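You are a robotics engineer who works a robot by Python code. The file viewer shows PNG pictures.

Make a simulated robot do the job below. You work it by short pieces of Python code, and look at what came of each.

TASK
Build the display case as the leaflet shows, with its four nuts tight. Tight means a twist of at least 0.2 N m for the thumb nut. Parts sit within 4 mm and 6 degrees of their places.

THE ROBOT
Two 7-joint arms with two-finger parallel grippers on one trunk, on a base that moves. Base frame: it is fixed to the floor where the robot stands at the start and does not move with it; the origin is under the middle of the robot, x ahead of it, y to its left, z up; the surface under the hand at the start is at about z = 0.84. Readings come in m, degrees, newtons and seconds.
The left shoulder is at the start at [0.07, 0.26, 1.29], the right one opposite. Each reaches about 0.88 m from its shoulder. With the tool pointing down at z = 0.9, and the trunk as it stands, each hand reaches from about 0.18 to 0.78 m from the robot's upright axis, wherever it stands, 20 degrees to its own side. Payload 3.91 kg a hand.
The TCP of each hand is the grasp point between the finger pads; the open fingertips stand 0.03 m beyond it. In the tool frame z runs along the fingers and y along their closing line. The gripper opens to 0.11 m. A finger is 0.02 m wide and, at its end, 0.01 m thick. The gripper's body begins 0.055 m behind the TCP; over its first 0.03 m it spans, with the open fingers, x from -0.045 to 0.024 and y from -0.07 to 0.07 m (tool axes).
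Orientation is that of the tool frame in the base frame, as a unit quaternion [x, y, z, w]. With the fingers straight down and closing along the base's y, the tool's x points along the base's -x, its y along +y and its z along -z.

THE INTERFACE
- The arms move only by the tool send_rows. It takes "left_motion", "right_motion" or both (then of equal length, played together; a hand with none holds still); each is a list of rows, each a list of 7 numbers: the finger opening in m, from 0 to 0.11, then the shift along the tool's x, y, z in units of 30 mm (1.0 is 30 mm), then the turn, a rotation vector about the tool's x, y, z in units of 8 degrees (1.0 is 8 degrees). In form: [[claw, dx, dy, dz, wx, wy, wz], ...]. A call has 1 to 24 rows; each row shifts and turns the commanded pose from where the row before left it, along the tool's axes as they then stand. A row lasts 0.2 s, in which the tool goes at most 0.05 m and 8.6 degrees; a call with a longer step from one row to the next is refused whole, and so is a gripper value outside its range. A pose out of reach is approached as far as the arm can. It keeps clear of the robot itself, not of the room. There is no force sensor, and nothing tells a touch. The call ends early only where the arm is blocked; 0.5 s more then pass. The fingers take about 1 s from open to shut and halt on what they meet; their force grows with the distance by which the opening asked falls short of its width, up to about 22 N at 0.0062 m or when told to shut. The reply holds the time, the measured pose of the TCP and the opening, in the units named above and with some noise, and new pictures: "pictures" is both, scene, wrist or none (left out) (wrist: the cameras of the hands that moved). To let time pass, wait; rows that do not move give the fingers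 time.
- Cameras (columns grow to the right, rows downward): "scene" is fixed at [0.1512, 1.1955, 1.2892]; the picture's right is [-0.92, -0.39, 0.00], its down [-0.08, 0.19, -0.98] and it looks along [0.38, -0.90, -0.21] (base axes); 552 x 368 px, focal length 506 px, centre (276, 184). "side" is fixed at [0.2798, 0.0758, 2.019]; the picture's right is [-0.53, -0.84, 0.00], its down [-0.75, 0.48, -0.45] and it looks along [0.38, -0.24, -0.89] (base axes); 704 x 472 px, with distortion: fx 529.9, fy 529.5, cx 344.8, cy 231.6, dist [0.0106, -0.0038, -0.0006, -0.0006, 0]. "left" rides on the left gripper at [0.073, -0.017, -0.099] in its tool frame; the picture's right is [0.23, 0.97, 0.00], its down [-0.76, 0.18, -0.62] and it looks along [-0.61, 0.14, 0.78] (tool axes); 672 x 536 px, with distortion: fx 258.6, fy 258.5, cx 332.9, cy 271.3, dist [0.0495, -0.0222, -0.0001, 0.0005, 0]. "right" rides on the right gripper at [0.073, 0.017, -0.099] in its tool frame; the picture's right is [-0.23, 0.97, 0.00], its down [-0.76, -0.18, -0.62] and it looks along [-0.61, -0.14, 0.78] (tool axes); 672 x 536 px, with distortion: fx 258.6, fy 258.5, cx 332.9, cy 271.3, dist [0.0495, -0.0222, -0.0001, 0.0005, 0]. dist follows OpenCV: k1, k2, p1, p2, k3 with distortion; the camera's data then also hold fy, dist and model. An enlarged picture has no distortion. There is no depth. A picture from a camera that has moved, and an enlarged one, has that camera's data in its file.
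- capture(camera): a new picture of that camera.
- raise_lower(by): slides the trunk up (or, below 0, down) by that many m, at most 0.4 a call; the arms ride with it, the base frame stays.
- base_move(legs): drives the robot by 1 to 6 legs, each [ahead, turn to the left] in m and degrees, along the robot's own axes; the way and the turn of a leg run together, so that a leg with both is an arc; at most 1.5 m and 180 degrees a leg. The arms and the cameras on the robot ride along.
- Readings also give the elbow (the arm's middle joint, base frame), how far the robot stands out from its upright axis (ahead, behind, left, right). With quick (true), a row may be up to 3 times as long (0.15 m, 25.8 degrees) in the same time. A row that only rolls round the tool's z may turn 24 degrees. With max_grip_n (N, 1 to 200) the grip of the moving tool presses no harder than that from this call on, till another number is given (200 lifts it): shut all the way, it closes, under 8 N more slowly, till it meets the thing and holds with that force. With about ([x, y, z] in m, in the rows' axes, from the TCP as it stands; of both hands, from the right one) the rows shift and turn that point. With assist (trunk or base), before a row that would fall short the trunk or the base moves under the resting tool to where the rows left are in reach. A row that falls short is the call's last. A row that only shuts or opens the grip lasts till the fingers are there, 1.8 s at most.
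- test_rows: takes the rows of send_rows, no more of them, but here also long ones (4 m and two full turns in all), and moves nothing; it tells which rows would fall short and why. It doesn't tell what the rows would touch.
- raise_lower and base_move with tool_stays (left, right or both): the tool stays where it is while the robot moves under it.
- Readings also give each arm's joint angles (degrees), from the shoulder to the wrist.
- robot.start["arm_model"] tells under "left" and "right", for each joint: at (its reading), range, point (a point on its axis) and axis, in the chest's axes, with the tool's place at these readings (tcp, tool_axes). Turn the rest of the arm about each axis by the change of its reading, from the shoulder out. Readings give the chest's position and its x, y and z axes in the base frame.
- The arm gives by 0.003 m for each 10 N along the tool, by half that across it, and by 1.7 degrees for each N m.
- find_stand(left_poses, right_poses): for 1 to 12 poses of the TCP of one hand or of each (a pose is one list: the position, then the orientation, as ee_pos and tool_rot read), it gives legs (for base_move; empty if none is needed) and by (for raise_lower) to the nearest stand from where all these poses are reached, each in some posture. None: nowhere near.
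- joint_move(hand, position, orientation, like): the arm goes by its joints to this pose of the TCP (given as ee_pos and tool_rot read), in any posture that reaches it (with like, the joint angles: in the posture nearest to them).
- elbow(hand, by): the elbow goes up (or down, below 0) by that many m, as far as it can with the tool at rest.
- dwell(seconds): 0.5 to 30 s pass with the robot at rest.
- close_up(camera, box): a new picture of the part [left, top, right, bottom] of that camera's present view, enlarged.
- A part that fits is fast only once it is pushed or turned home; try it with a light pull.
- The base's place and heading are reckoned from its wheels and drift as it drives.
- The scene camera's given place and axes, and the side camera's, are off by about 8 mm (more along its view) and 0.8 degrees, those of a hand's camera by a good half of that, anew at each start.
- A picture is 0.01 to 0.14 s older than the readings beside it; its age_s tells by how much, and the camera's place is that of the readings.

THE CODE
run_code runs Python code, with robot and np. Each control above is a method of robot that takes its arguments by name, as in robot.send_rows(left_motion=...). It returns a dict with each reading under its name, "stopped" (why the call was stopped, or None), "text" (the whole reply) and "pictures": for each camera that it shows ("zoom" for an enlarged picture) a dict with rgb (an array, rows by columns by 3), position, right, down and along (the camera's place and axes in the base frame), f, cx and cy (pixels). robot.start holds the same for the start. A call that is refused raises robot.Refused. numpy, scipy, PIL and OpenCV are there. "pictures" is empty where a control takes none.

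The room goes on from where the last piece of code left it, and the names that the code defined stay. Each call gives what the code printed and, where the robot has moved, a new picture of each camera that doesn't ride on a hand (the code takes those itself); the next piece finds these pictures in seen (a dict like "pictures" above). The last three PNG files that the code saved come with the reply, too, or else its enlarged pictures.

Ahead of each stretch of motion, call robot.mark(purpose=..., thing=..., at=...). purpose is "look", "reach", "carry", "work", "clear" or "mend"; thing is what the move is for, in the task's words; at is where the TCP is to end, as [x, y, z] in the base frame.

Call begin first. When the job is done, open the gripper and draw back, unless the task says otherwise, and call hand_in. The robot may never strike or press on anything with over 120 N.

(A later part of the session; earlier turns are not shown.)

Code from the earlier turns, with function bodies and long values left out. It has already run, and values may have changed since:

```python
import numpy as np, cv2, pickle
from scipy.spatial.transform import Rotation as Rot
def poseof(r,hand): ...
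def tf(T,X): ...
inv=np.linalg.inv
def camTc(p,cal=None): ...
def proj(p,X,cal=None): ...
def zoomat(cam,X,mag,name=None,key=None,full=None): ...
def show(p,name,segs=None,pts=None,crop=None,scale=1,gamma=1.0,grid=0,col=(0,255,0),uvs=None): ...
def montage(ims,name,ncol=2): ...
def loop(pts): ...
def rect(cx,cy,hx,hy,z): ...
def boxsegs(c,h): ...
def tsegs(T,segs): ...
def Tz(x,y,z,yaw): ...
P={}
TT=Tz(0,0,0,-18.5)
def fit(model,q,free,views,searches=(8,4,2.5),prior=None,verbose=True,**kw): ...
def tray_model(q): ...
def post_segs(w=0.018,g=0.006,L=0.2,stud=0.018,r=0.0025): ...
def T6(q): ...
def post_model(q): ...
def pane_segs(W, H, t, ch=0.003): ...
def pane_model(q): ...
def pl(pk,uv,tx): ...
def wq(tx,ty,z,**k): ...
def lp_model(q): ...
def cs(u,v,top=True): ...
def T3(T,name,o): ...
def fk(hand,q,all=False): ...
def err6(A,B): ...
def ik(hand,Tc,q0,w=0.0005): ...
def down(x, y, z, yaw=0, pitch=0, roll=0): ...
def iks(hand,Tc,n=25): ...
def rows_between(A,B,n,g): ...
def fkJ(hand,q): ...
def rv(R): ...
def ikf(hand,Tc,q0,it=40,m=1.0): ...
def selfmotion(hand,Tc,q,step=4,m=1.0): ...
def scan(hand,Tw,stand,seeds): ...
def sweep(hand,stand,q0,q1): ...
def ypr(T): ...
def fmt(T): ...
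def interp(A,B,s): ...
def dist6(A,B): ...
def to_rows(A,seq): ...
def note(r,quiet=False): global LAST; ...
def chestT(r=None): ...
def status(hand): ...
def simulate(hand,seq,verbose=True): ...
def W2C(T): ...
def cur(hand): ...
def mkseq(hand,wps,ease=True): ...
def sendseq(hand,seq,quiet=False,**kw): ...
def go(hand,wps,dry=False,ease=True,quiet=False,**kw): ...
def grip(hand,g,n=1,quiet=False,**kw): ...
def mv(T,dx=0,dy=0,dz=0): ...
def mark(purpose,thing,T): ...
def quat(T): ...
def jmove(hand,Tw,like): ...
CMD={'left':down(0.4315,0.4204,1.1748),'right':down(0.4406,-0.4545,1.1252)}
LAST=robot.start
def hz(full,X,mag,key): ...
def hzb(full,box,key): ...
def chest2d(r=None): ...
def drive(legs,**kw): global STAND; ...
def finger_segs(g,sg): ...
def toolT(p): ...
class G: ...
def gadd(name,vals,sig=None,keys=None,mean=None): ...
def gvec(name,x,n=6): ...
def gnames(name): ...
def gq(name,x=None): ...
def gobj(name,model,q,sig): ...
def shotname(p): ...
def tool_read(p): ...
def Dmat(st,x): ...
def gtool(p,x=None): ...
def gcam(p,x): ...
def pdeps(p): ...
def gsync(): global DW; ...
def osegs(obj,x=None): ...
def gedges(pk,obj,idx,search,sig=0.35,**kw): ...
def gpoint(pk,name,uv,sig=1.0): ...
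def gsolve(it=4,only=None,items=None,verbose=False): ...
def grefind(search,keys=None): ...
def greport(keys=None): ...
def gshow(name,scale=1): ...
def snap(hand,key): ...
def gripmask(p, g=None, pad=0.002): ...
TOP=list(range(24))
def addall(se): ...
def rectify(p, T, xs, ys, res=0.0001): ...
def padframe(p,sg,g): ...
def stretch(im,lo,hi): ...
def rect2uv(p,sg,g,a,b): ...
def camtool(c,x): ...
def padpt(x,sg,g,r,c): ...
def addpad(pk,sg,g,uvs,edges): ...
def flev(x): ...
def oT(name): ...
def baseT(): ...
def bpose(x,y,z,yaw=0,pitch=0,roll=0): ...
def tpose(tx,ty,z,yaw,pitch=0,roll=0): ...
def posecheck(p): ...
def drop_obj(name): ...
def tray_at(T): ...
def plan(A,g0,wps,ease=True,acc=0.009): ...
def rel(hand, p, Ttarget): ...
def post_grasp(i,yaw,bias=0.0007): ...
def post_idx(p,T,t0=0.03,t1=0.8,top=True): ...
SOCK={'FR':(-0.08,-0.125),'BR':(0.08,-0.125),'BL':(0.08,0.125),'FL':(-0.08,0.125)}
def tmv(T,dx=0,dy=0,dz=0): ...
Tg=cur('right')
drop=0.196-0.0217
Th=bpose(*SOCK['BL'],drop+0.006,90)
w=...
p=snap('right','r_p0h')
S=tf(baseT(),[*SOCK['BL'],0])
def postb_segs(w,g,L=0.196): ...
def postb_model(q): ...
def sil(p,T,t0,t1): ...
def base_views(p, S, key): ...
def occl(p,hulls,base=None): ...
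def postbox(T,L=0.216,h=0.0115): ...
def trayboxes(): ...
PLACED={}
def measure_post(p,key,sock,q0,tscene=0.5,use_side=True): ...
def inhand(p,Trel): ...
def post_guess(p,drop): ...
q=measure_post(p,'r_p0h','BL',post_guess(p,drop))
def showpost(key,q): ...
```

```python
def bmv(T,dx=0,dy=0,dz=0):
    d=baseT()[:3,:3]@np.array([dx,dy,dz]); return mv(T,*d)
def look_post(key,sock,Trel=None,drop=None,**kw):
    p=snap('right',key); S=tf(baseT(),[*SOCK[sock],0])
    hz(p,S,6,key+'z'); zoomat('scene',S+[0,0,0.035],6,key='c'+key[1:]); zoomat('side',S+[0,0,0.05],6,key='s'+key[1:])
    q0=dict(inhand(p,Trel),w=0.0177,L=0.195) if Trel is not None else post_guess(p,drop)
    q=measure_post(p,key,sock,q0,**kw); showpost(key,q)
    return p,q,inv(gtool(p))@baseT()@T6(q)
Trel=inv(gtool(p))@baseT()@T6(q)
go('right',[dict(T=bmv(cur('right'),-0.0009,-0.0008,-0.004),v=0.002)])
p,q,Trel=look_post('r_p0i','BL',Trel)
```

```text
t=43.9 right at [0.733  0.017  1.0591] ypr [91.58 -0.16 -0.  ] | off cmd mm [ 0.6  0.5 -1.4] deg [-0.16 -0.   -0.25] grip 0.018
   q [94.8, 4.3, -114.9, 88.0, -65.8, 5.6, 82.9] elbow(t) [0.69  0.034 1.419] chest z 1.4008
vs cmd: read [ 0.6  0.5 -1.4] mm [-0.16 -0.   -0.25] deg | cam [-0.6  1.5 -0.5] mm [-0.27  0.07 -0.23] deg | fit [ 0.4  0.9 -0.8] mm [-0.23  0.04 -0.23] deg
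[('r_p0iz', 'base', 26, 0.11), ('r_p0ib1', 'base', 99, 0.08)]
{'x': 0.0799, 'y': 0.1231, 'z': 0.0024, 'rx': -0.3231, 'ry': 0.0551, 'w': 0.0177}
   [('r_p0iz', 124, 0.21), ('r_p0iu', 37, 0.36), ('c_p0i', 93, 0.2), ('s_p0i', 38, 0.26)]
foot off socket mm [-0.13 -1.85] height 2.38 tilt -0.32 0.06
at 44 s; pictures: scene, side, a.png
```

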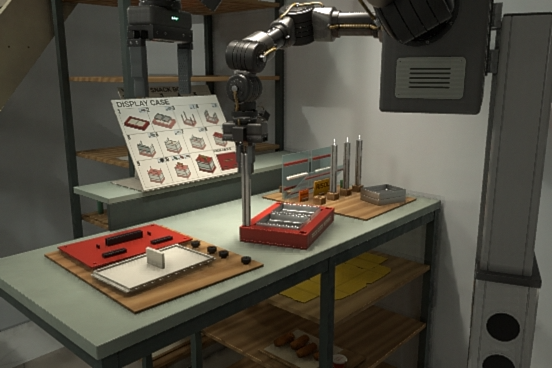

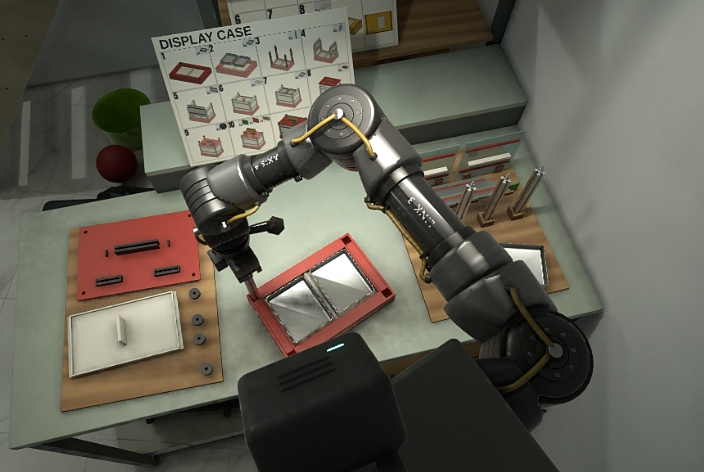

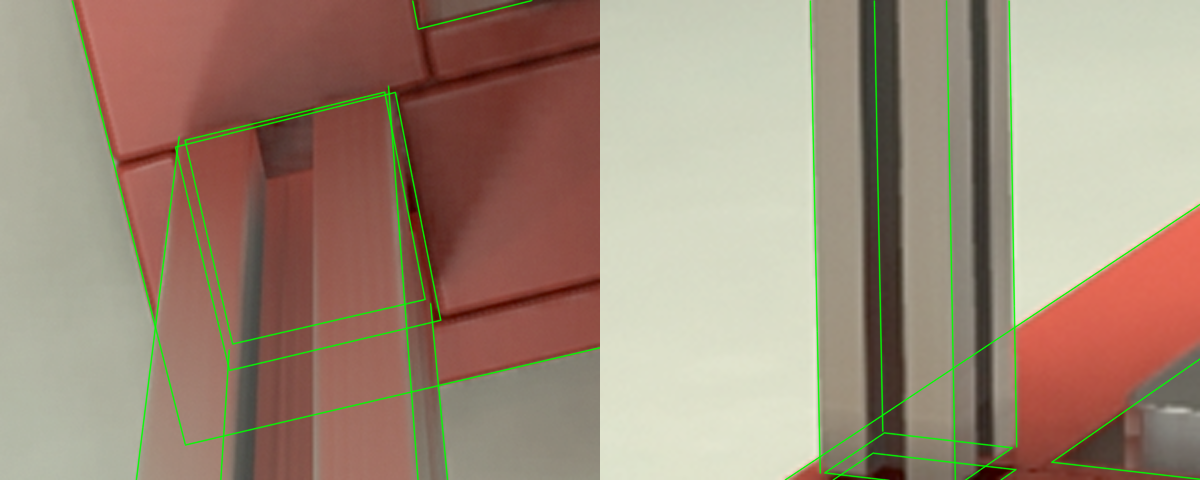

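```python
def showpost(key,q,name='a.png'):
    S=tf(baseT(),[q['x'],q['y'],0]); ims=[]
    for k,w,h,s in((key+'z',130,100,2),('c'+key[1:],70,54,3.7)):
        u,v=proj(P[k],S)[0]; ims.append(show(P[k],None,segs=postb_model(q)[:8]+osegs('base')[:24],gamma=0.7,crop=(u-w,v-h*1.1,u+w,v+h*0.9),scale=s))
    montage(ims,name)
r=robot.dwell(seconds=0.8); note(r); status('right')
p,q,Trel=look_post('r_p0j','BL',Trel)
```

```text
t=44.7 right at [0.7331 0.0169 1.0591] ypr [91.57 -0.16 -0.  ] | off cmd mm [ 0.7  0.4 -1.4] deg [-0.16 -0.   -0.25] grip 0.018
   q [94.8, 4.3, -114.9, 87.9, -65.8, 5.6, 82.9] elbow(t) [0.69  0.034 1.419] chest z 1.4009
vs cmd: read [ 0.7  0.4 -1.4] mm [-0.16 -0.   -0.25] deg | cam [-0.5  1.4 -0.5] mm [-0.27  0.08 -0.24] deg | fit [ 0.5  0.8 -0.9] mm [-0.22  0.06 -0.23] deg
[('r_p0jz', 'base', 26, 0.09), ('r_p0jb1', 'base', 99, 0.08)]
{'x': 0.08, 'y': 0.123, 'z': 0.0023, 'rx': -0.2845, 'ry': 0.0819, 'w': 0.0177}
   [('r_p0jz', 124, 0.22), ('r_p0ju', 38, 0.35), ('c_p0j', 93, 0.19), ('s_p0j', 38, 0.3)]
foot off socket mm [ 0. -2.] height 2.28 tilt -0.28 0.08
at 45 s; pictures: scene, side, a.png
```

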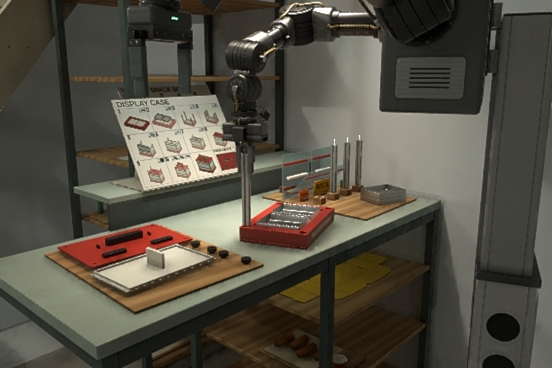

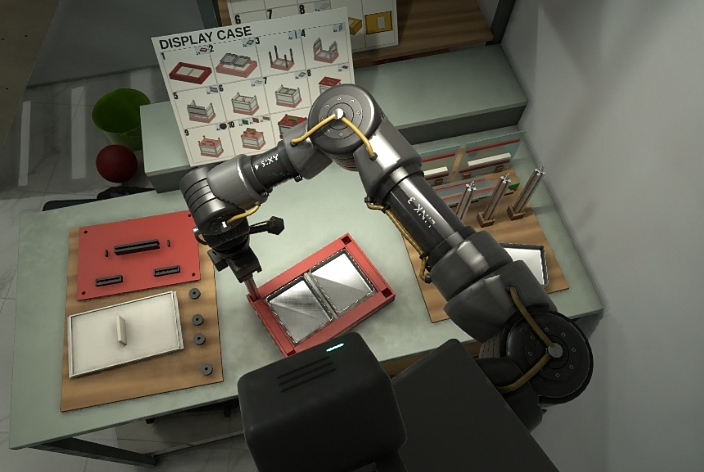

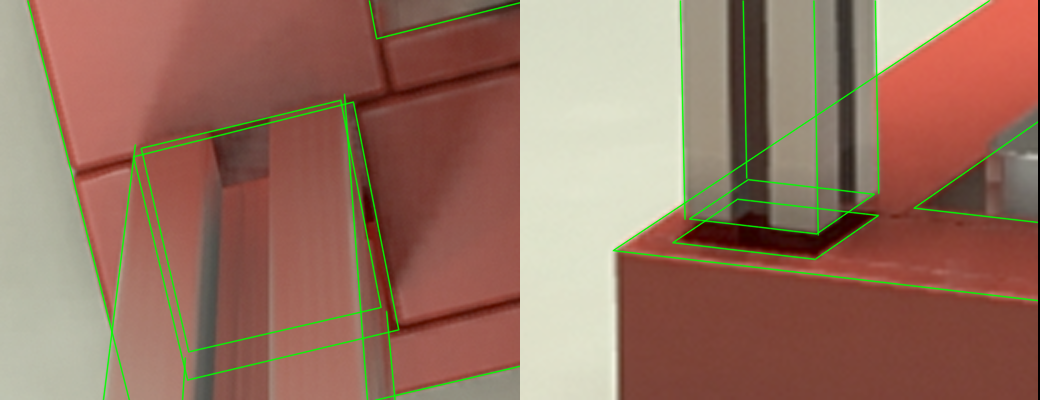

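```python
go('right',[dict(T=bmv(cur('right'),0,0.0019,-0.001),v=0.001)])
p,q,Trel=look_post('r_p0k','BL',Trel)
```

```text
t=45.7 right at [0.7318 0.0178 1.0581] ypr [91.55 -0.16 -0.  ] | off cmd mm [-0.6 -0.6 -1.4] deg [-0.16 -0.   -0.25] grip 0.018
   q [94.7, 4.1, -114.9, 87.7, -65.8, 5.6, 82.8] elbow(t) [0.689 0.033 1.419] chest z 1.4009
vs cmd: read [-0.6 -0.6 -1.4] mm [-0.16 -0.   -0.25] deg | cam [ 1.1 -0.6 -1.7] mm [-0.14  0.03 -0.29] deg | fit [ 0.7 -0.3 -1.1] mm [-0.11  0.09 -0.21] deg
[('r_p0kz', 'base', 26, 0.13), ('r_p0kb1', 'base', 99, 0.1)]
{'x': 0.0802, 'y': 0.1244, 'z': 0.0013, 'rx': 0.0371, 'ry': 0.131, 'w': 0.0177}
   [('r_p0kz', 116, 0.27), ('r_p0ku', 37, 0.24), ('c_p0k', 94, 0.19), ('s_p0k', 37, 0.56)]
foot off socket mm [ 0.23 -0.58] height 1.26 tilt 0.04 0.13
at 46 s; pictures: scene, side, a.png
```

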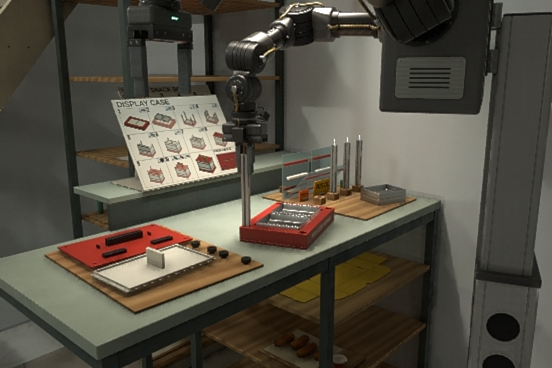

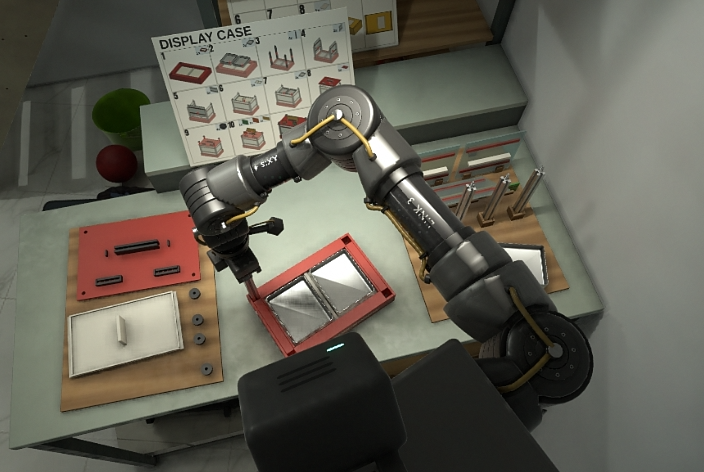

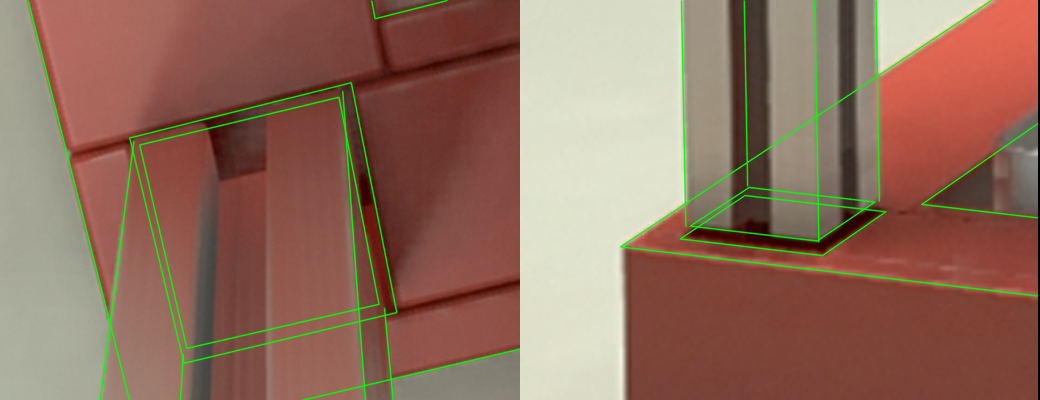

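```python
T1=bmv(cur('right'),-0.0002,0.0005,-0.0005)
go('right',[dict(T=T1,v=0.001),dict(T=mv(T1,dz=-0.006),v=0.002)])
def peek_post(key,sock,Trel):
    p=snap('right',key); S=tf(baseT(),[*SOCK[sock],0]); posecheck(p)
    hz(p,S,6,key+'z'); zoomat('scene',S+[0,0,0.035],6,key='c'+key[1:])
    q=dict(inhand(p,Trel),w=0.0177,L=0.195); print('foot by arm',{k:round(float(v),4) for k,v in q.items()})
    ims=[]
    for k,w,h,s in((key+'z',130,100,2),('c'+key[1:],70,54,3.7)):
        u,v=proj(P[k],S)[0]; ims.append(show(P[k],None,segs=osegs('base')[:4],gamma=0.7,crop=(u-w,v-h*1.1,u+w,v+h*0.9),scale=s))
    montage(ims,'a.png'); return p,q
p,q=peek_post('r_p0l','BL',Trel)
```

```text
t=46.9 right at [0.7314 0.0177 1.0526] ypr [91.55 -0.08 -0.08] | off cmd mm [-0.7 -1.2 -0.4] deg [-0.08  0.08 -0.25] grip 0.018
   q [94.0, 4.0, -115.1, 87.2, -65.5, 5.1, 82.6] elbow(t) [0.688 0.033 1.415] chest z 1.4009
vs cmd: read [-0.7 -1.2 -0.4] mm [-0.08  0.08 -0.25] deg | cam [-0.9  0.4 -0.6] mm [-0.2  -0.09 -0.3 ] deg | fit [-0.8 -0.3 -0.5] mm [-0.15 -0.02 -0.28] deg
foot by arm {'x': 0.0788, 'y': 0.1248, 'z': -0.0047, 'rx': -0.0106, 'ry': 0.0175, 'yaw': -0.5126, 'w': 0.0177, 'L': 0.195}
at 47 s; pictures: scene, side, a.png
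```

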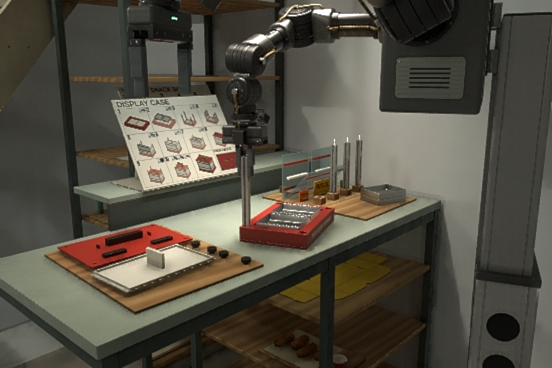

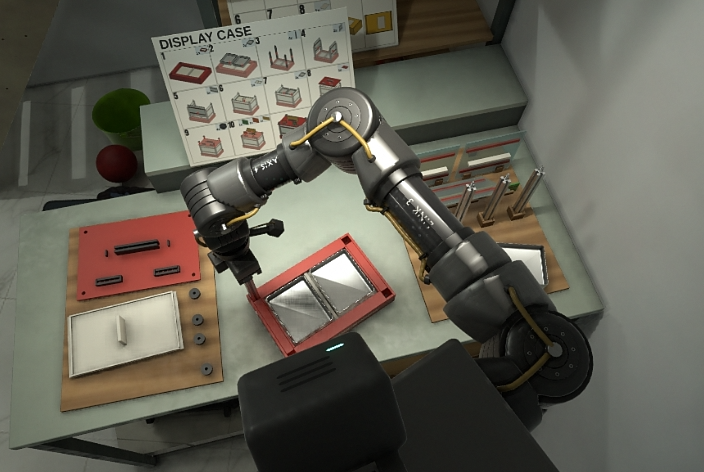

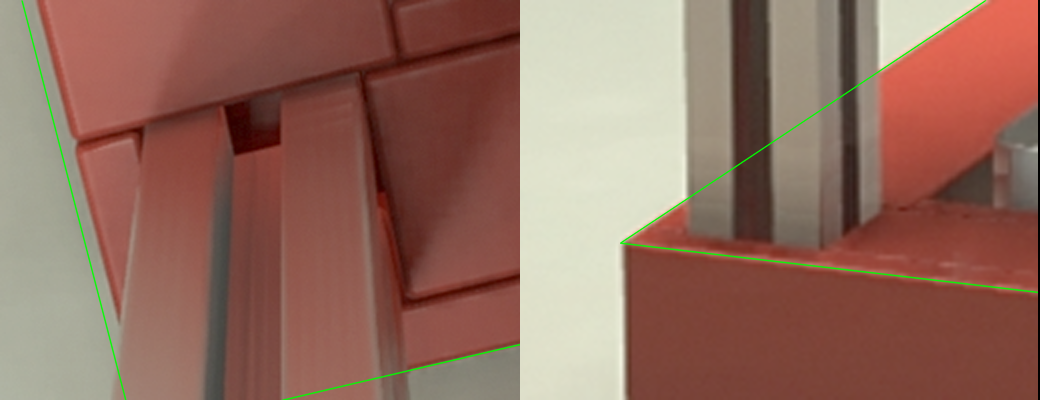

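```python
mark('work','post',mv(cur('right'),dz=-0.031))
go('right',[dict(T=mv(cur('right'),dz=-0.028),v=0.006)])
def post_state(key,sock,Trel):
    p=snap('right',key); q=inhand(p,Trel); posecheck(p)
    z=zoomat('scene',tf(baseT(),[*SOCK[sock],0.13]),6,key='c'+key[1:])
    print('foot by arm',{k:round(float(v),4) for k,v in q.items()}); return p,dict(q,w=0.0177,L=0.195)
p,q=post_state('r_p0m','BL',Trel)
hz(p,tf(gtool(p),[0,0,-0.01]),4,'r_p0mt')
montage([show(P['c_p0m'],None,segs=postb_model(q),gamma=0.7),show(P['r_p0mt'],None,segs=postb_model(q),gamma=0.7,crop=(100,100,572,468))],'a.png')
```

```text
t=48.3 right at [0.7328 0.0187 1.0246] ypr [91.55 -0.16 -0.16] | off cmd mm [ 0.7 -0.2 -0.4] deg [-0.16  0.16 -0.25] grip 0.018
   q [91.0, 3.2, -116.4, 84.6, -64.0, 3.4, 81.0] elbow(t) [0.686 0.041 1.395] chest z 1.4009
vs cmd: read [ 0.7 -0.2 -0.4] mm [-0.16  0.16 -0.25] deg | cam [0.7 0.2 0.1] mm [-0.17  0.03 -0.2 ] deg | fit [ 0.7  0.  -0.1] mm [-0.17  0.08 -0.22] deg
foot by arm {'x': 0.08, 'y': 0.125, 'z': -0.0322, 'rx': -0.0218, 'ry': 0.1213, 'yaw': -0.4551}
at 48 s; pictures: scene, side, a.png
```

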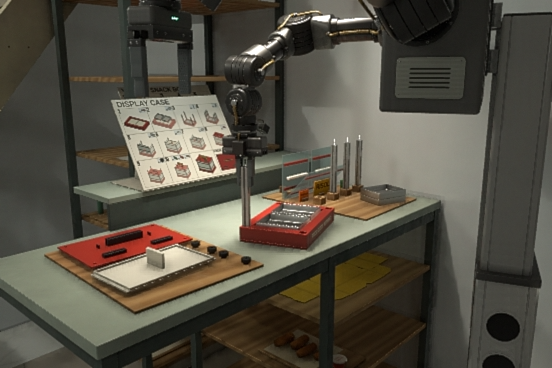

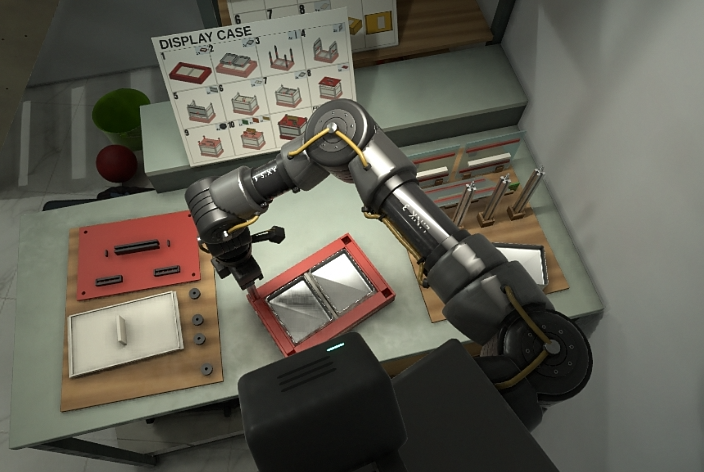

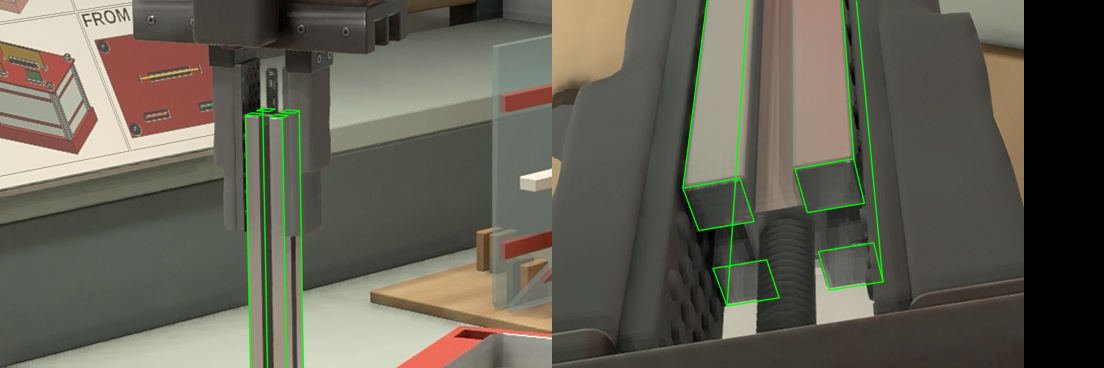

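```python
T0=cur('right')
go('right',[dict(T=mv(T0,dz=-0.010),v=0.003)])
p,q=post_state('r_p0n','BL',Trel)
hz(p,tf(gtool(p),[0,0,-0.01]),4,'r_p0nt')
def post_top_scene(key,q):
    # height of the post's top from the scene camera
    qq,E=fit(postb_model,q,['z'],[(key,[22,18,(19,.1,.9)])],searches=(6,3),verbose=False); return qq['z']+qq['L']
print(post_top_scene('c_p0m',dict(q,z=-0.0322)),post_top_scene('c_p0n',q))
montage([show(P['c_p0n'],None,segs=postb_model(q)[8:],gamma=0.7,crop=(200,50,350,170),scale=3),show(P['r_p0nt'],None,segs=postb_model(q),gamma=0.7,crop=(100,100,572,468))],'a.png')
```

```text
t=49.3 right at [0.7313 0.02   1.0221] ypr [91.47 -0.33  0.16] | off cmd mm [-0.8  1.1  7.1] deg [-0.32 -0.17 -0.33] grip 0.018
   q [90.5, 2.9, -116.6, 83.8, -64.0, 3.1, 80.6] elbow(t) [0.684 0.041 1.39 ] chest z 1.4002
vs cmd: read [-0.8  1.1  7.1] mm [-0.32 -0.17 -0.33] deg | cam [-0.6  1.6  7.5] mm [-0.33 -0.14 -0.21] deg | fit [-0.7  1.4  7.3] mm [-0.33 -0.15 -0.26] deg
foot by arm {'x': 0.0794, 'y': 0.1259, 'z': -0.0348, 'rx': -0.1894, 'ry': -0.1026, 'yaw': -0.4939}
0.1633201708825243 0.1606436738560661
at 49 s; pictures: scene, side, a.png
```

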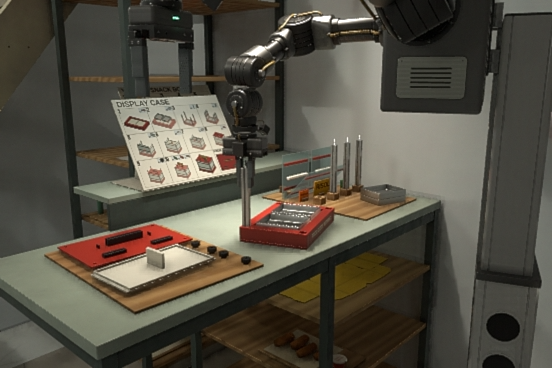

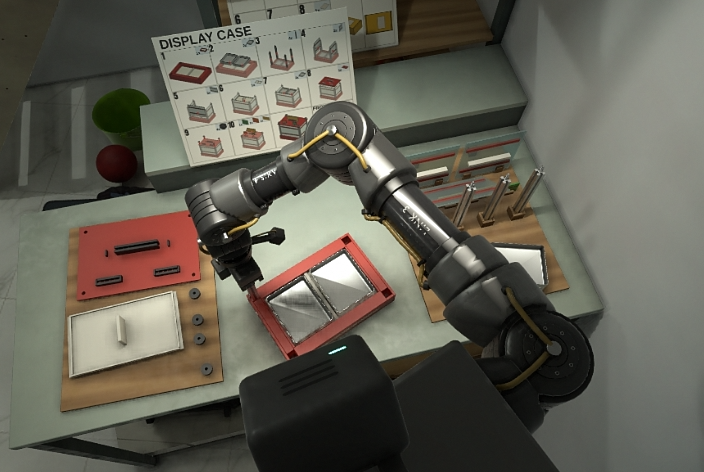

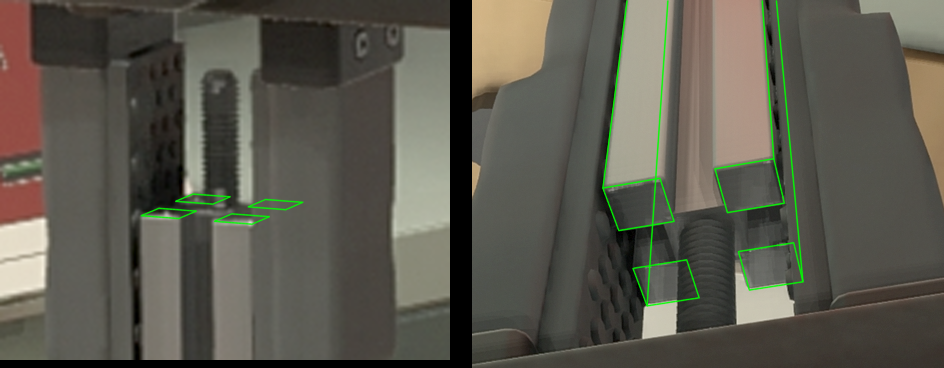

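```python
def base_scene(key):
    z=zoomat('scene',tf(baseT(),[0,0,-0.01]),5,key=key)
    def m(q): 
        T=baseT()@T6(q); return tsegs(T@inv(baseT()),osegs('base'))
    return z
def base_rel(views,free=('x','y','yaw'),se=(6,3,2),hulls=(),verbose=True):
    S0=tsegs(inv(baseT()),osegs('base')); B=baseT()
    m=lambda q: tsegs(B@T6(q),S0)
    q,E=fit(m,dict(x=0,y=0,z=0,rx=0,ry=0,yaw=0),list(free),views,searches=se,verbose=False)
    if verbose: print('base moved',{k:round(q[k]*(1e3 if k in'xyz' else 1),2) for k in free})
    return q
base_scene('c_b0'); CB=[2,3,0,34,35,(1,0.1,0.6)]
base_rel([('c_b0',CB)],('z','rx','ry'))
go('right',[dict(T=mv(cur('right'),dz=0.0095),v=0.003)])
p,q=post_state('r_p0o','BL',Trel); print(post_top_scene('c_p0o',q))
base_scene('c_b1'); base_rel([('c_b1',CB)],('z','rx','ry'))
montage([show(P[k],None,segs=osegs('base')[32:36]+osegs('base')[:4],gamma=0.7,crop=(0,120,330,330),scale=2) for k in('c_b0','c_b1')],'a.png')
```

```text
base moved {'z': -0.04, 'rx': -0.11, 'ry': 0.17}
t=50.3 right at [0.7314 0.0183 1.0241] ypr [91.55 -0.   -0.  ] | off cmd mm [-0.7 -0.6 -0.4] deg [-0.   -0.   -0.25] grip 0.0179
   q [90.7, 3.5, -116.2, 84.7, -64.1, 3.0, 80.9] elbow(t) [0.688 0.035 1.392] chest z 1.4006
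vs cmd: read [-0.7 -0.6 -0.4] mm [-0.   -0.   -0.25] deg | cam [-0.1 -0.2 -1.3] mm [-0.13  0.01 -0.22] deg | fit [-0.4 -0.4 -1. ] mm [-0.08  0.01 -0.23] deg
foot by arm {'x': 0.0792, 'y': 0.1249, 'z': -0.0336, 'rx': 0.0666, 'ry': 0.0461, 'yaw': -0.4686}
0.1617497434546322
base moved {'z': -0.03, 'rx': -0.12, 'ry': 0.17}
at 50 s; pictures: scene, side, a.png
```

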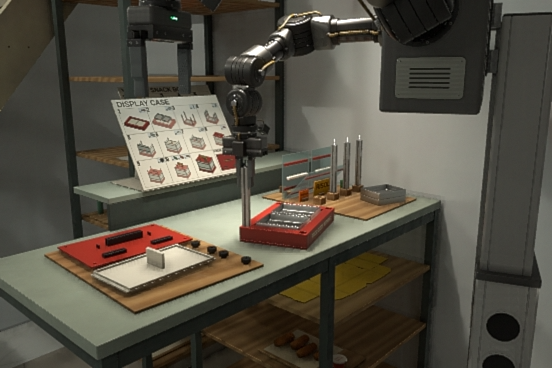

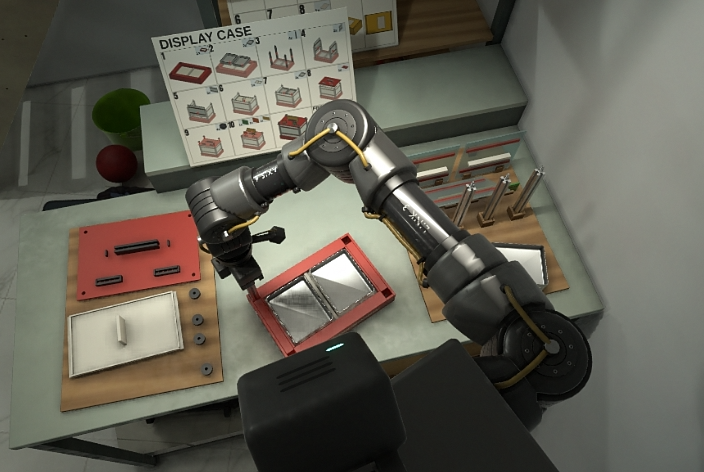

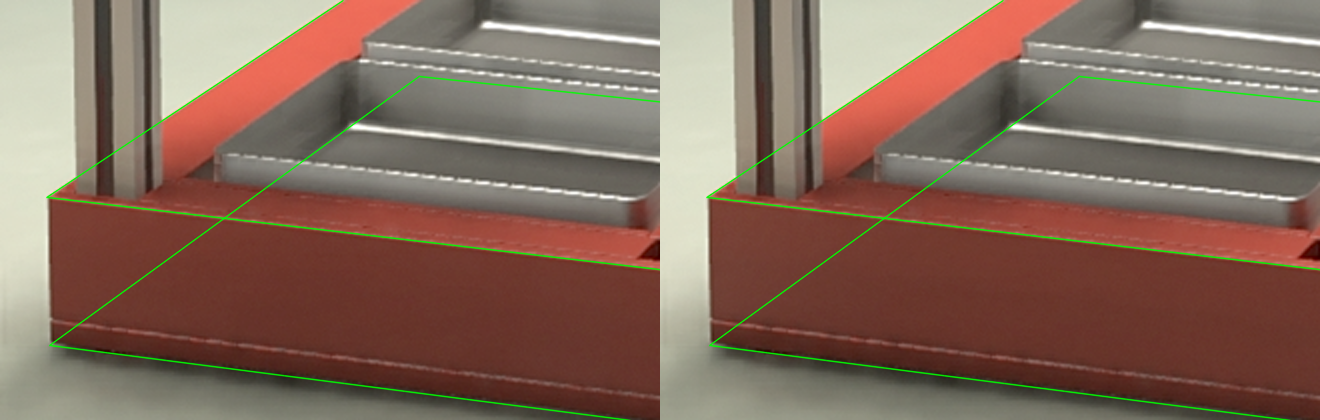

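```python
T0=cur('right')
go('right',[dict(T=mv(T0,dz=-0.015),v=0.004)])
p,q=post_state('r_p0p','BL',Trel); print(post_top_scene('c_p0p',dict(q,z=-0.035)))
hz(p,tf(gtool(p),[0,0,-0.01]),4,'r_p0pt')
montage([show(P['c_p0p'],None,segs=postb_model(q)[8:],gamma=0.7,crop=(200,50,350,170),scale=3),show(P['r_p0pt'],None,segs=postb_model(q),gamma=0.7,crop=(100,100,572,468))],'a.png')
```

```text
t=51.6 right at [0.732  0.0178 1.0182] ypr [91.55 -0.16 -0.  ] | off cmd mm [-0.1 -1.1  8.7] deg [-0.16 -0.   -0.25] grip 0.0178
   q [89.9, 3.1, -116.5, 83.3, -63.8, 2.9, 80.0] elbow(t) [0.69  0.042 1.385] chest z 1.4006
vs cmd: read [-0.1 -1.1  8.7] mm [-0.16 -0.   -0.25] deg | cam [0.6 0.5 8.9] mm [-0.17 -0.11 -0.25] deg | fit [ 0.3 -0.1  8.8] mm [-0.16 -0.07 -0.25] deg
foot by arm {'x': 0.0801, 'y': 0.1249, 'z': -0.0388, 'rx': -0.0235, 'ry': -0.0279, 'yaw': -0.4868}
0.16049782394433107
at 52 s; pictures: scene, side, a.png
```

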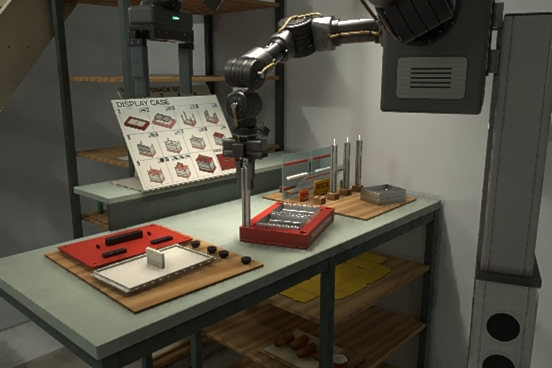

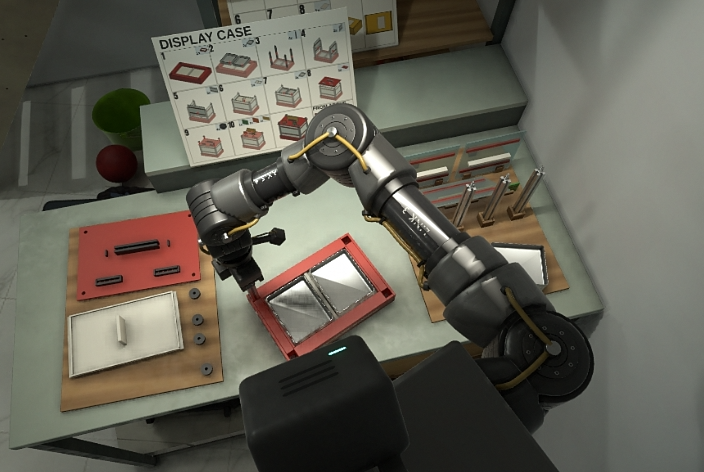

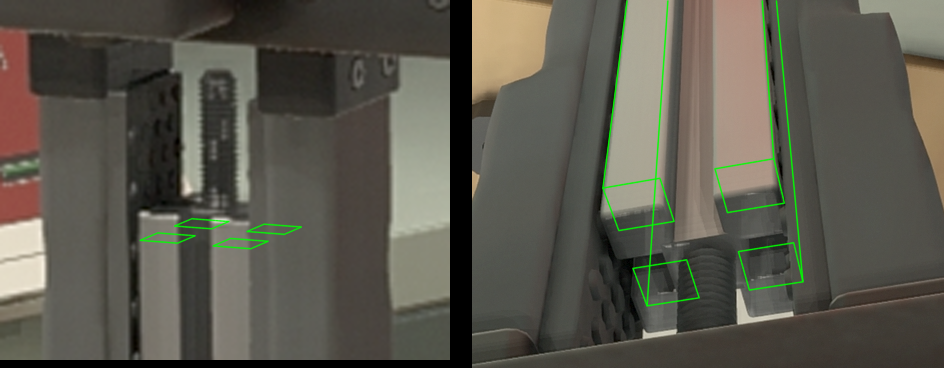

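```python
Trel=Trel@Tz(0,0,0.004,0)
go('right',[dict(T=mv(cur('right'),dz=0.0115),v=0.004)])
p,q=post_state('r_p0q','BL',Trel); print(post_top_scene('c_p0q',q))
base_scene('c_b1'); base_rel([('c_b1',CB)],('z','rx','ry'))
show(P['c_p0q'],'a.png',segs=postb_model(q)[8:],gamma=0.7,crop=(200,50,350,170),scale=2)
```

```text
t=52.5 right at [0.732  0.0187 1.0199] ypr [91.71  0.08 -0.08] | off cmd mm [-0.1 -0.2 -1.1] deg [ 0.08  0.08 -0.08] grip 0.0179
   q [90.1, 3.5, -116.1, 83.9, -64.0, 2.9, 80.2] elbow(t) [0.688 0.036 1.386] chest z 1.4011
vs cmd: read [-0.1 -0.2 -1.1] mm [ 0.08  0.08 -0.08] deg | cam [-0.  -1.4 -1. ] mm [ 0.05  0.12 -0.14] deg | fit [-0.  -0.9 -1.1] mm [ 0.06  0.1  -0.12] deg
foot by arm {'x': 0.0792, 'y': 0.1248, 'z': -0.0332, 'rx': 0.2072, 'ry': 0.1379, 'yaw': -0.3552}
0.16192974821424316
base moved {'z': -0.03, 'rx': -0.11, 'ry': 0.18}
at 53 s; pictures: scene, side, a.png
```

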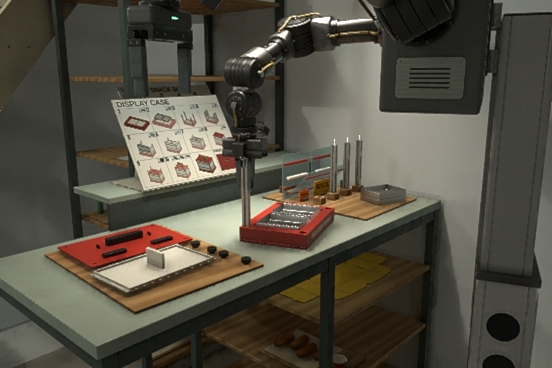

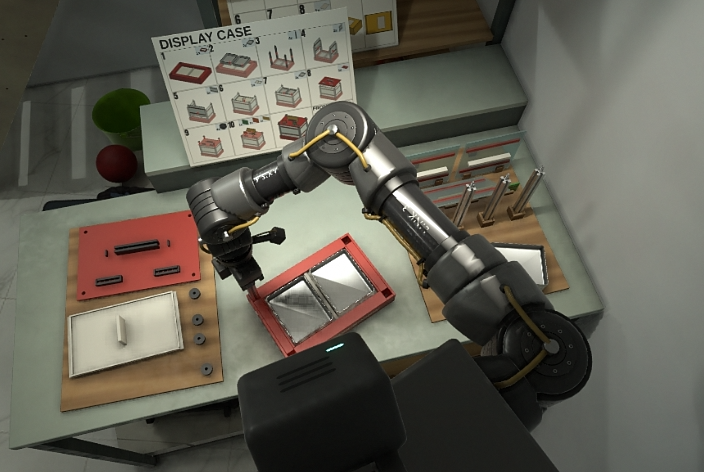

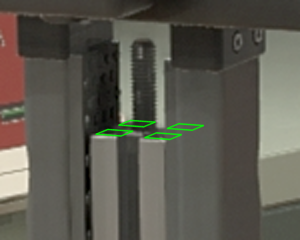

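```python
T0=mv(cur('right'),dz=-0.004)
go('right',[dict(T=T0,v=0.003)],quiet=True)
mark('clear','post',mv(T0,dz=0.09))
grip('right',0.04,quiet=True)
PLACED['BL']=dict(x=0.08,y=0.125,z=-0.035,rx=0,ry=0,yaw=0,w=0.0177,L=0.195)
Tg=post_grasp(1,71.9)
mark('reach','post',Tg)
go('right',[dict(T=mv(T0,dz=0.1),v=0.03,b=0.05,g=0.045),dict(T=mv(Tg,dz=0.1),v=0.04,b=0.035),dict(T=Tg,v=0.02)])
def check_grasp(i,key):
    p=snap('right',key); nm='post%d'%i; T=oT(nm)
    hz(p,T[:3,3]+[0,0,-0.1],2.2,key+'z'); hz(p,T[:3,3]+[0,0,-0.02],4,key+'t')
    for se in(16,8,4,3):
        gedges(key+'z',nm,post_idx(P[key+'z'],T),se*0.6+1); gedges(key+'t',nm,post_idx(P[key+'t'],T),se); gsolve(2,only=[shotname(p)])
    gsolve(2); greport([(key+'z',nm),(key+'t',nm)]); posecheck(p)
    o=tf(inv(gtool(p)),oT(nm)[:3,3]); print('post top in tool',o,'yaw',(gq(nm)['yaw']-ypr(gtool(p))[0]+45)%90-45)
    return p,o
p,o=check_grasp(1,'r_p1g')
def placed_check(sock,key):
    X=tf(baseT(),[*SOCK[sock],0.085]); zoomat('scene',X,4.2,key='c'+key); zoomat('side',X,6,key='s'+key)
    q=PLACED[sock]; Tp=baseT()@T6(q)
    q,E=fit(postb_model,q,['x','y','rx','ry','z'],[('c'+key,sil(P['c'+key],Tp,0.22,0.97)+[22,18]),('s'+key,sil(P['s'+key],Tp,0.22,0.97)+[8,11,12,13,17,18,22,23])],searches=(6,3,2),prior=dict(x=0.0004,y=0.0004),verbose=False)
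    print(sock,'top off mm',((tf(T6(q),[0,0,0.195])-[*SOCK[sock],0.16])*1e3).round(2),'tilt',round(q['rx'],2),round(q['ry'],2)); return q
q=placed_check('BL','_pBL')
montage([show(P['r_p1gt'],None,segs=osegs('post1'),gamma=0.7),show(P['s_pBL'],None,segs=postb_model(q),gamma=0.7)],'a.png')
```

```text
t=59.4 right at [ 0.6389 -0.4845  1.0219] ypr [71.95 -0.03 -0.16] | off cmd mm [ 0.2 -0.2 -0.2] deg [0.03 0.16 0.05] grip 0.0448
   q [96.9, 70.4, -125.1, 94.5, -61.4, 0.2, 42.1] elbow(t) [ 0.588 -0.37   1.4  ] chest z 1.4007
[('r_p1gz', 'post1', 123, 0.36), ('r_p1gt', 'post1', 123, 0.34)]
vs cmd: read [ 0.2 -0.2 -0.2] mm [0.03 0.16 0.05] deg | cam [ 0.7  0.7 -1.6] mm [-0.01  0.17  0.12] deg | fit [ 0.7  0.7 -1.4] mm [0.13 0.14 0.08] deg
post top in tool [ 0.0008 -0.0002 -0.0218] yaw 0.3495306856627849
BL top off mm [-0.1   0.03 -0.4 ] tilt 0.0 -0.02
at 59 s; pictures: scene, side, a.png
```

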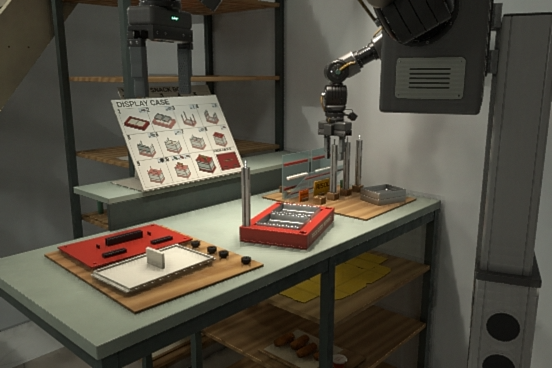

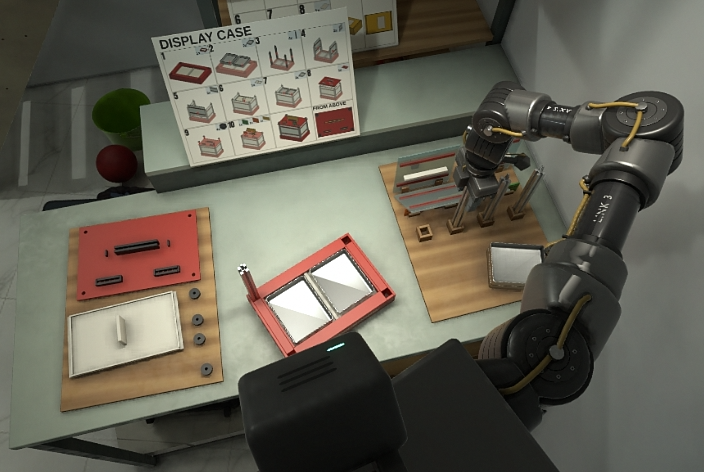

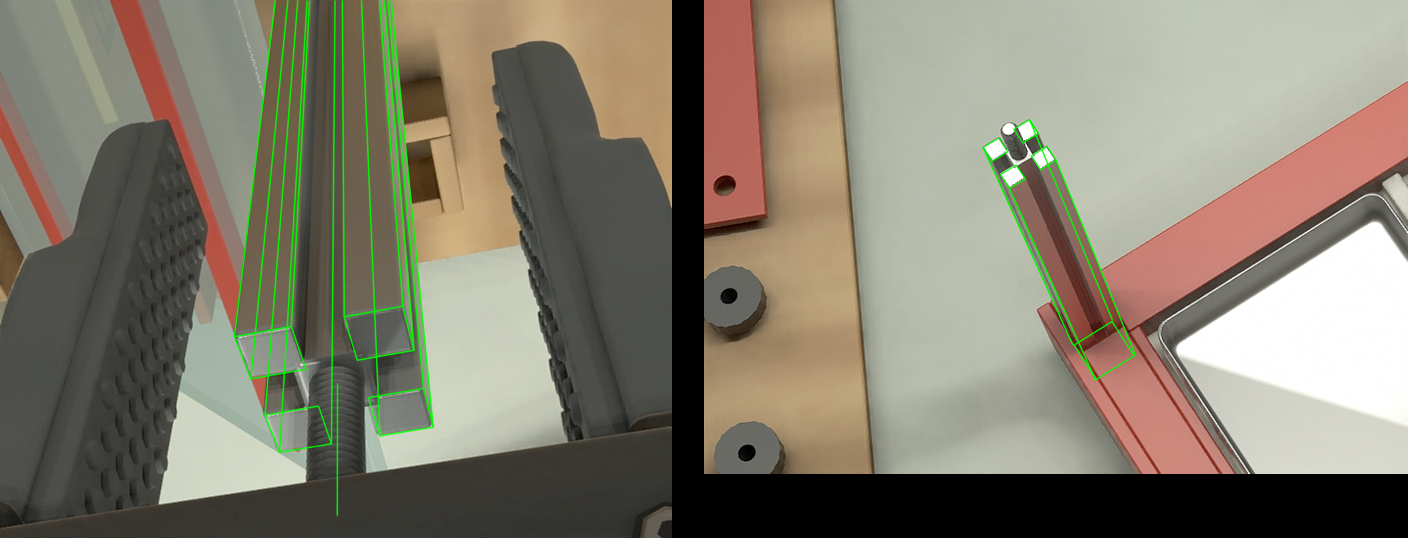

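```python
def carry_post(sock,o,key,yaw=90,via=None,**kw):
    grip('right',0.0,quiet=True)
    Tg=cur('right'); drop=0.195+o[2]
    Th=bpose(*SOCK[sock],drop+0.004,yaw+0.2); Th=Th@Tz(-o[0],0,0,0)
    mark('carry','post',mv(Th,dz=-0.039))
    w=[dict(T=tmv(Tg,dx=-0.0012,dz=0.036),v=0.012,b=0.004),dict(T=tmv(Tg,dx=-0.025,dz=0.085),v=0.025,b=0.02)]+(via or [])+[dict(T=mv(Th,dz=0.04),v=0.04,b=0.025),dict(T=mv(Th,dz=0.008),v=0.01),dict(T=Th,v=0.0025)]
    seq=mkseq('right',w); 
    if simulate('right',seq)>0.002: raise RuntimeError('reach')
    sendseq('right',seq)
    R=np.eye(4); R[:3,:3]=(inv(down(0,0,0,yaw)))[:3,:3]; R[:3,3]=[o[0],0,drop]
    return look_post(key,sock,R,**kw)
p,q,Trel=carry_post('FL',o,'r_p1h',use_side=False)
```

```text
sim: rows 26 worst 0.0 end q [  94.    4. -112.  122.  -69.   -8.  115.] min elbow ty -0.396
t=67.8 right at [0.5726 0.0135 1.0604] ypr [91.87 -0.08  0.08] | off cmd mm [ 0.1  0.3 -1.5] deg [-0.08 -0.08 -0.22] grip 0.018
   q [94.7, 3.3, -113.0, 122.5, -68.3, -8.0, 115.5] elbow(t) [0.687 0.036 1.417] chest z 1.3997
vs cmd: read [ 0.1  0.3 -1.5] mm [-0.08 -0.08 -0.22] deg | cam [ 0.2 -0.2 -0.4] mm [-0.19 -0.06 -0.12] deg | fit [ 0.7  0.2 -1. ] mm [-0.1  -0.09 -0.12] deg
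[('r_p1hz', 'base', 28, 0.06), ('r_p1hb0', 'base', 46, 0.07), ('r_p1hb4', 'base', 28, 0.44)]
{'x': -0.0793, 'y': 0.1241, 'z': 0.0031, 'rx': 0.2565, 'ry': -0.0827, 'w': 0.0176}
   [('r_p1hz', 125, 0.15), ('r_p1hu', 39, 0.21), ('c_p1h', 80, 0.44)]
foot off socket mm [ 0.75 -0.87] height 3.1 tilt 0.26 -0.08
at 68 s; pictures: scene, side, a.png
```

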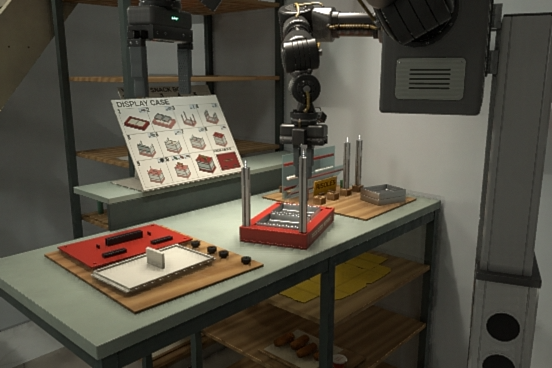

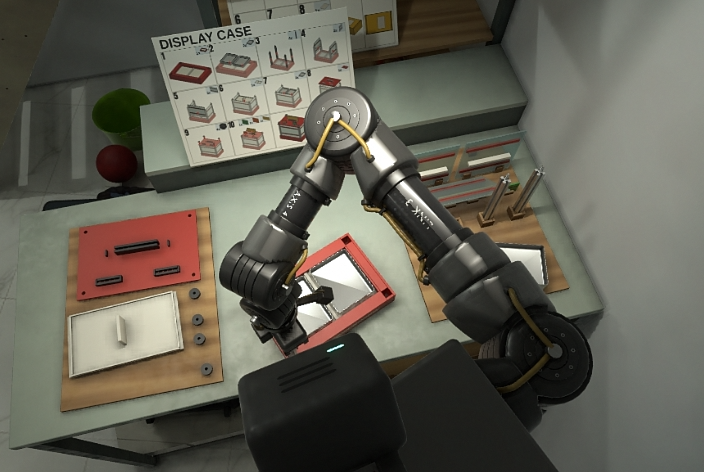

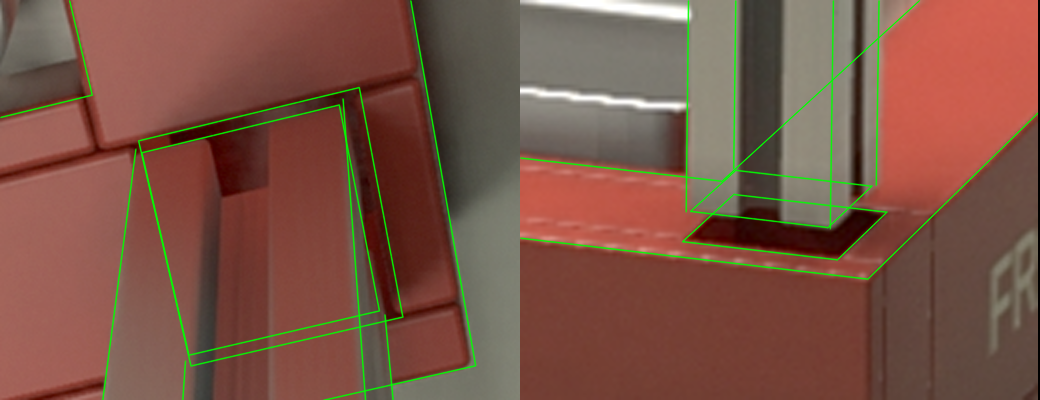

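```python
def zoff(hand): return err6(poseof(LAST,hand),CMD[hand])[2]
def insert_post(sock,key,q,Trel,**kw):
    for it in range(3):
        e=np.array([q['x'],q['y']])-SOCK[sock]
        if np.abs(e).max()<0.00045 and q['z']<0.0025: break
        go('right',[dict(T=bmv(cur('right'),-e[0],-e[1],min(0,0.0015-q['z'])),v=0.0012)],quiet=True)
        p,q,Trel=look_post(key+str(it),sock,Trel,**kw)
    e=np.array([q['x'],q['y']])-SOCK[sock]
    if np.abs(e).max()>0.0007: print('not aligned'); return q,Trel,False
    T1=bmv(cur('right'),-e[0],-e[1],-0.0005)
    go('right',[dict(T=T1,v=0.001),dict(T=mv(T1,dz=-q['z']-0.005),v=0.002)])
    if zoff('right')>0.002: print('caught on the edge'); return q,Trel,False
    mark('work','post',mv(cur('right'),dz=-0.03))
    go('right',[dict(T=mv(cur('right'),dz=-0.027),v=0.007),dict(T=mv(cur('right'),dz=-0.0355),v=0.003)])
    return q,Trel,True
q,Trel,ok=insert_post('FL','r_p1i',q,Trel,use_side=False)
p,q=post_state('r_p1n','FL',Trel); print(post_top_scene('c_p1n',q))
```

```text
vs cmd: read [-0.6 -0.5 -1. ] mm [-0.08 -0.08 -0.05] deg | cam [-0.2 -0.4  0.8] mm [-0.25  0.01 -0.1 ] deg | fit [ 0.2 -0.2 -0.9] mm [-0.08 -0.06 -0.07] deg
[('r_p1i0z', 'base', 28, 0.1), ('r_p1i0b0', 'base', 46, 0.14), ('r_p1i0b4', 'base', 28, 0.49)]
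{'x': -0.0805, 'y': 0.1247, 'z': 0.002, 'rx': 0.3183, 'ry': -0.0579, 'w': 0.0175}
   [('r_p1i0z', 124, 0.17), ('r_p1i0u', 39, 0.3), ('c_p1i0', 78, 0.33)]
foot off socket mm [-0.48 -0.3 ] height 1.96 tilt 0.32 -0.06
vs cmd: read [-1.  -0.8 -0.7] mm [-0.08 -0.08 -0.05] deg | cam [-0.6 -0.7  1.1] mm [-0.24  0.02 -0.1 ] deg | fit [-0.3 -0.5 -0.4] mm [-0.09 -0.06 -0.07] deg
[('r_p1i1z', 'base', 26, 0.07), ('r_p1i1b0', 'base', 46, 0.12), ('r_p1i1b4', 'base', 28, 0.48)]
{'x': -0.0804, 'y': 0.1249, 'z': 0.0014, 'rx': 0.4236, 'ry': -0.0714, 'w': 0.0175}
   [('r_p1i1z', 125, 0.16), ('r_p1i1u', 38, 0.3), ('c_p1i1', 79, 0.31)]
foot off socket mm [-0.4  -0.14] height 1.45 tilt 0.42 -0.07
t=70.0 right at [0.5736 0.0139 1.0539] ypr [92.01 -0.16 -0.  ] | off cmd mm [ 0.9 -0.8  1. ] deg [-0.16 -0.   -0.05] grip 0.018
   q [93.6, 3.1, -113.6, 121.6, -68.2, -8.8, 114.7] elbow(t) [0.69  0.041 1.41 ] chest z 1.3997
t=71.8 right at [0.5729 0.0143 1.0226] ypr [92.01 -0.08  0.08] | off cmd mm [ 0.2 -0.4  5.2] deg [-0.08 -0.08 -0.05] grip 0.018
   q [90.2, 2.6, -116.5, 118.5, -66.4, -12.1, 112.0] elbow(t) [0.686 0.043 1.388] chest z 1.3991
vs cmd: read [ 0.2 -0.4  5.2] mm [-0.08 -0.08 -0.05] deg | cam [-0.3 -1.6  5.8] mm [-0.29 -0.09 -0.1 ] deg | fit [-0.1 -1.1  5.6] mm [-0.21 -0.09 -0.08] deg
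foot by arm {'x': -0.0798, 'y': 0.124, 'z': -0.0351, 'rx': 0.3031, 'ry': -0.0889, 'yaw': 0.0469}
0.16027895941749698
at 72 s; pictures: scene, side, a.png
```

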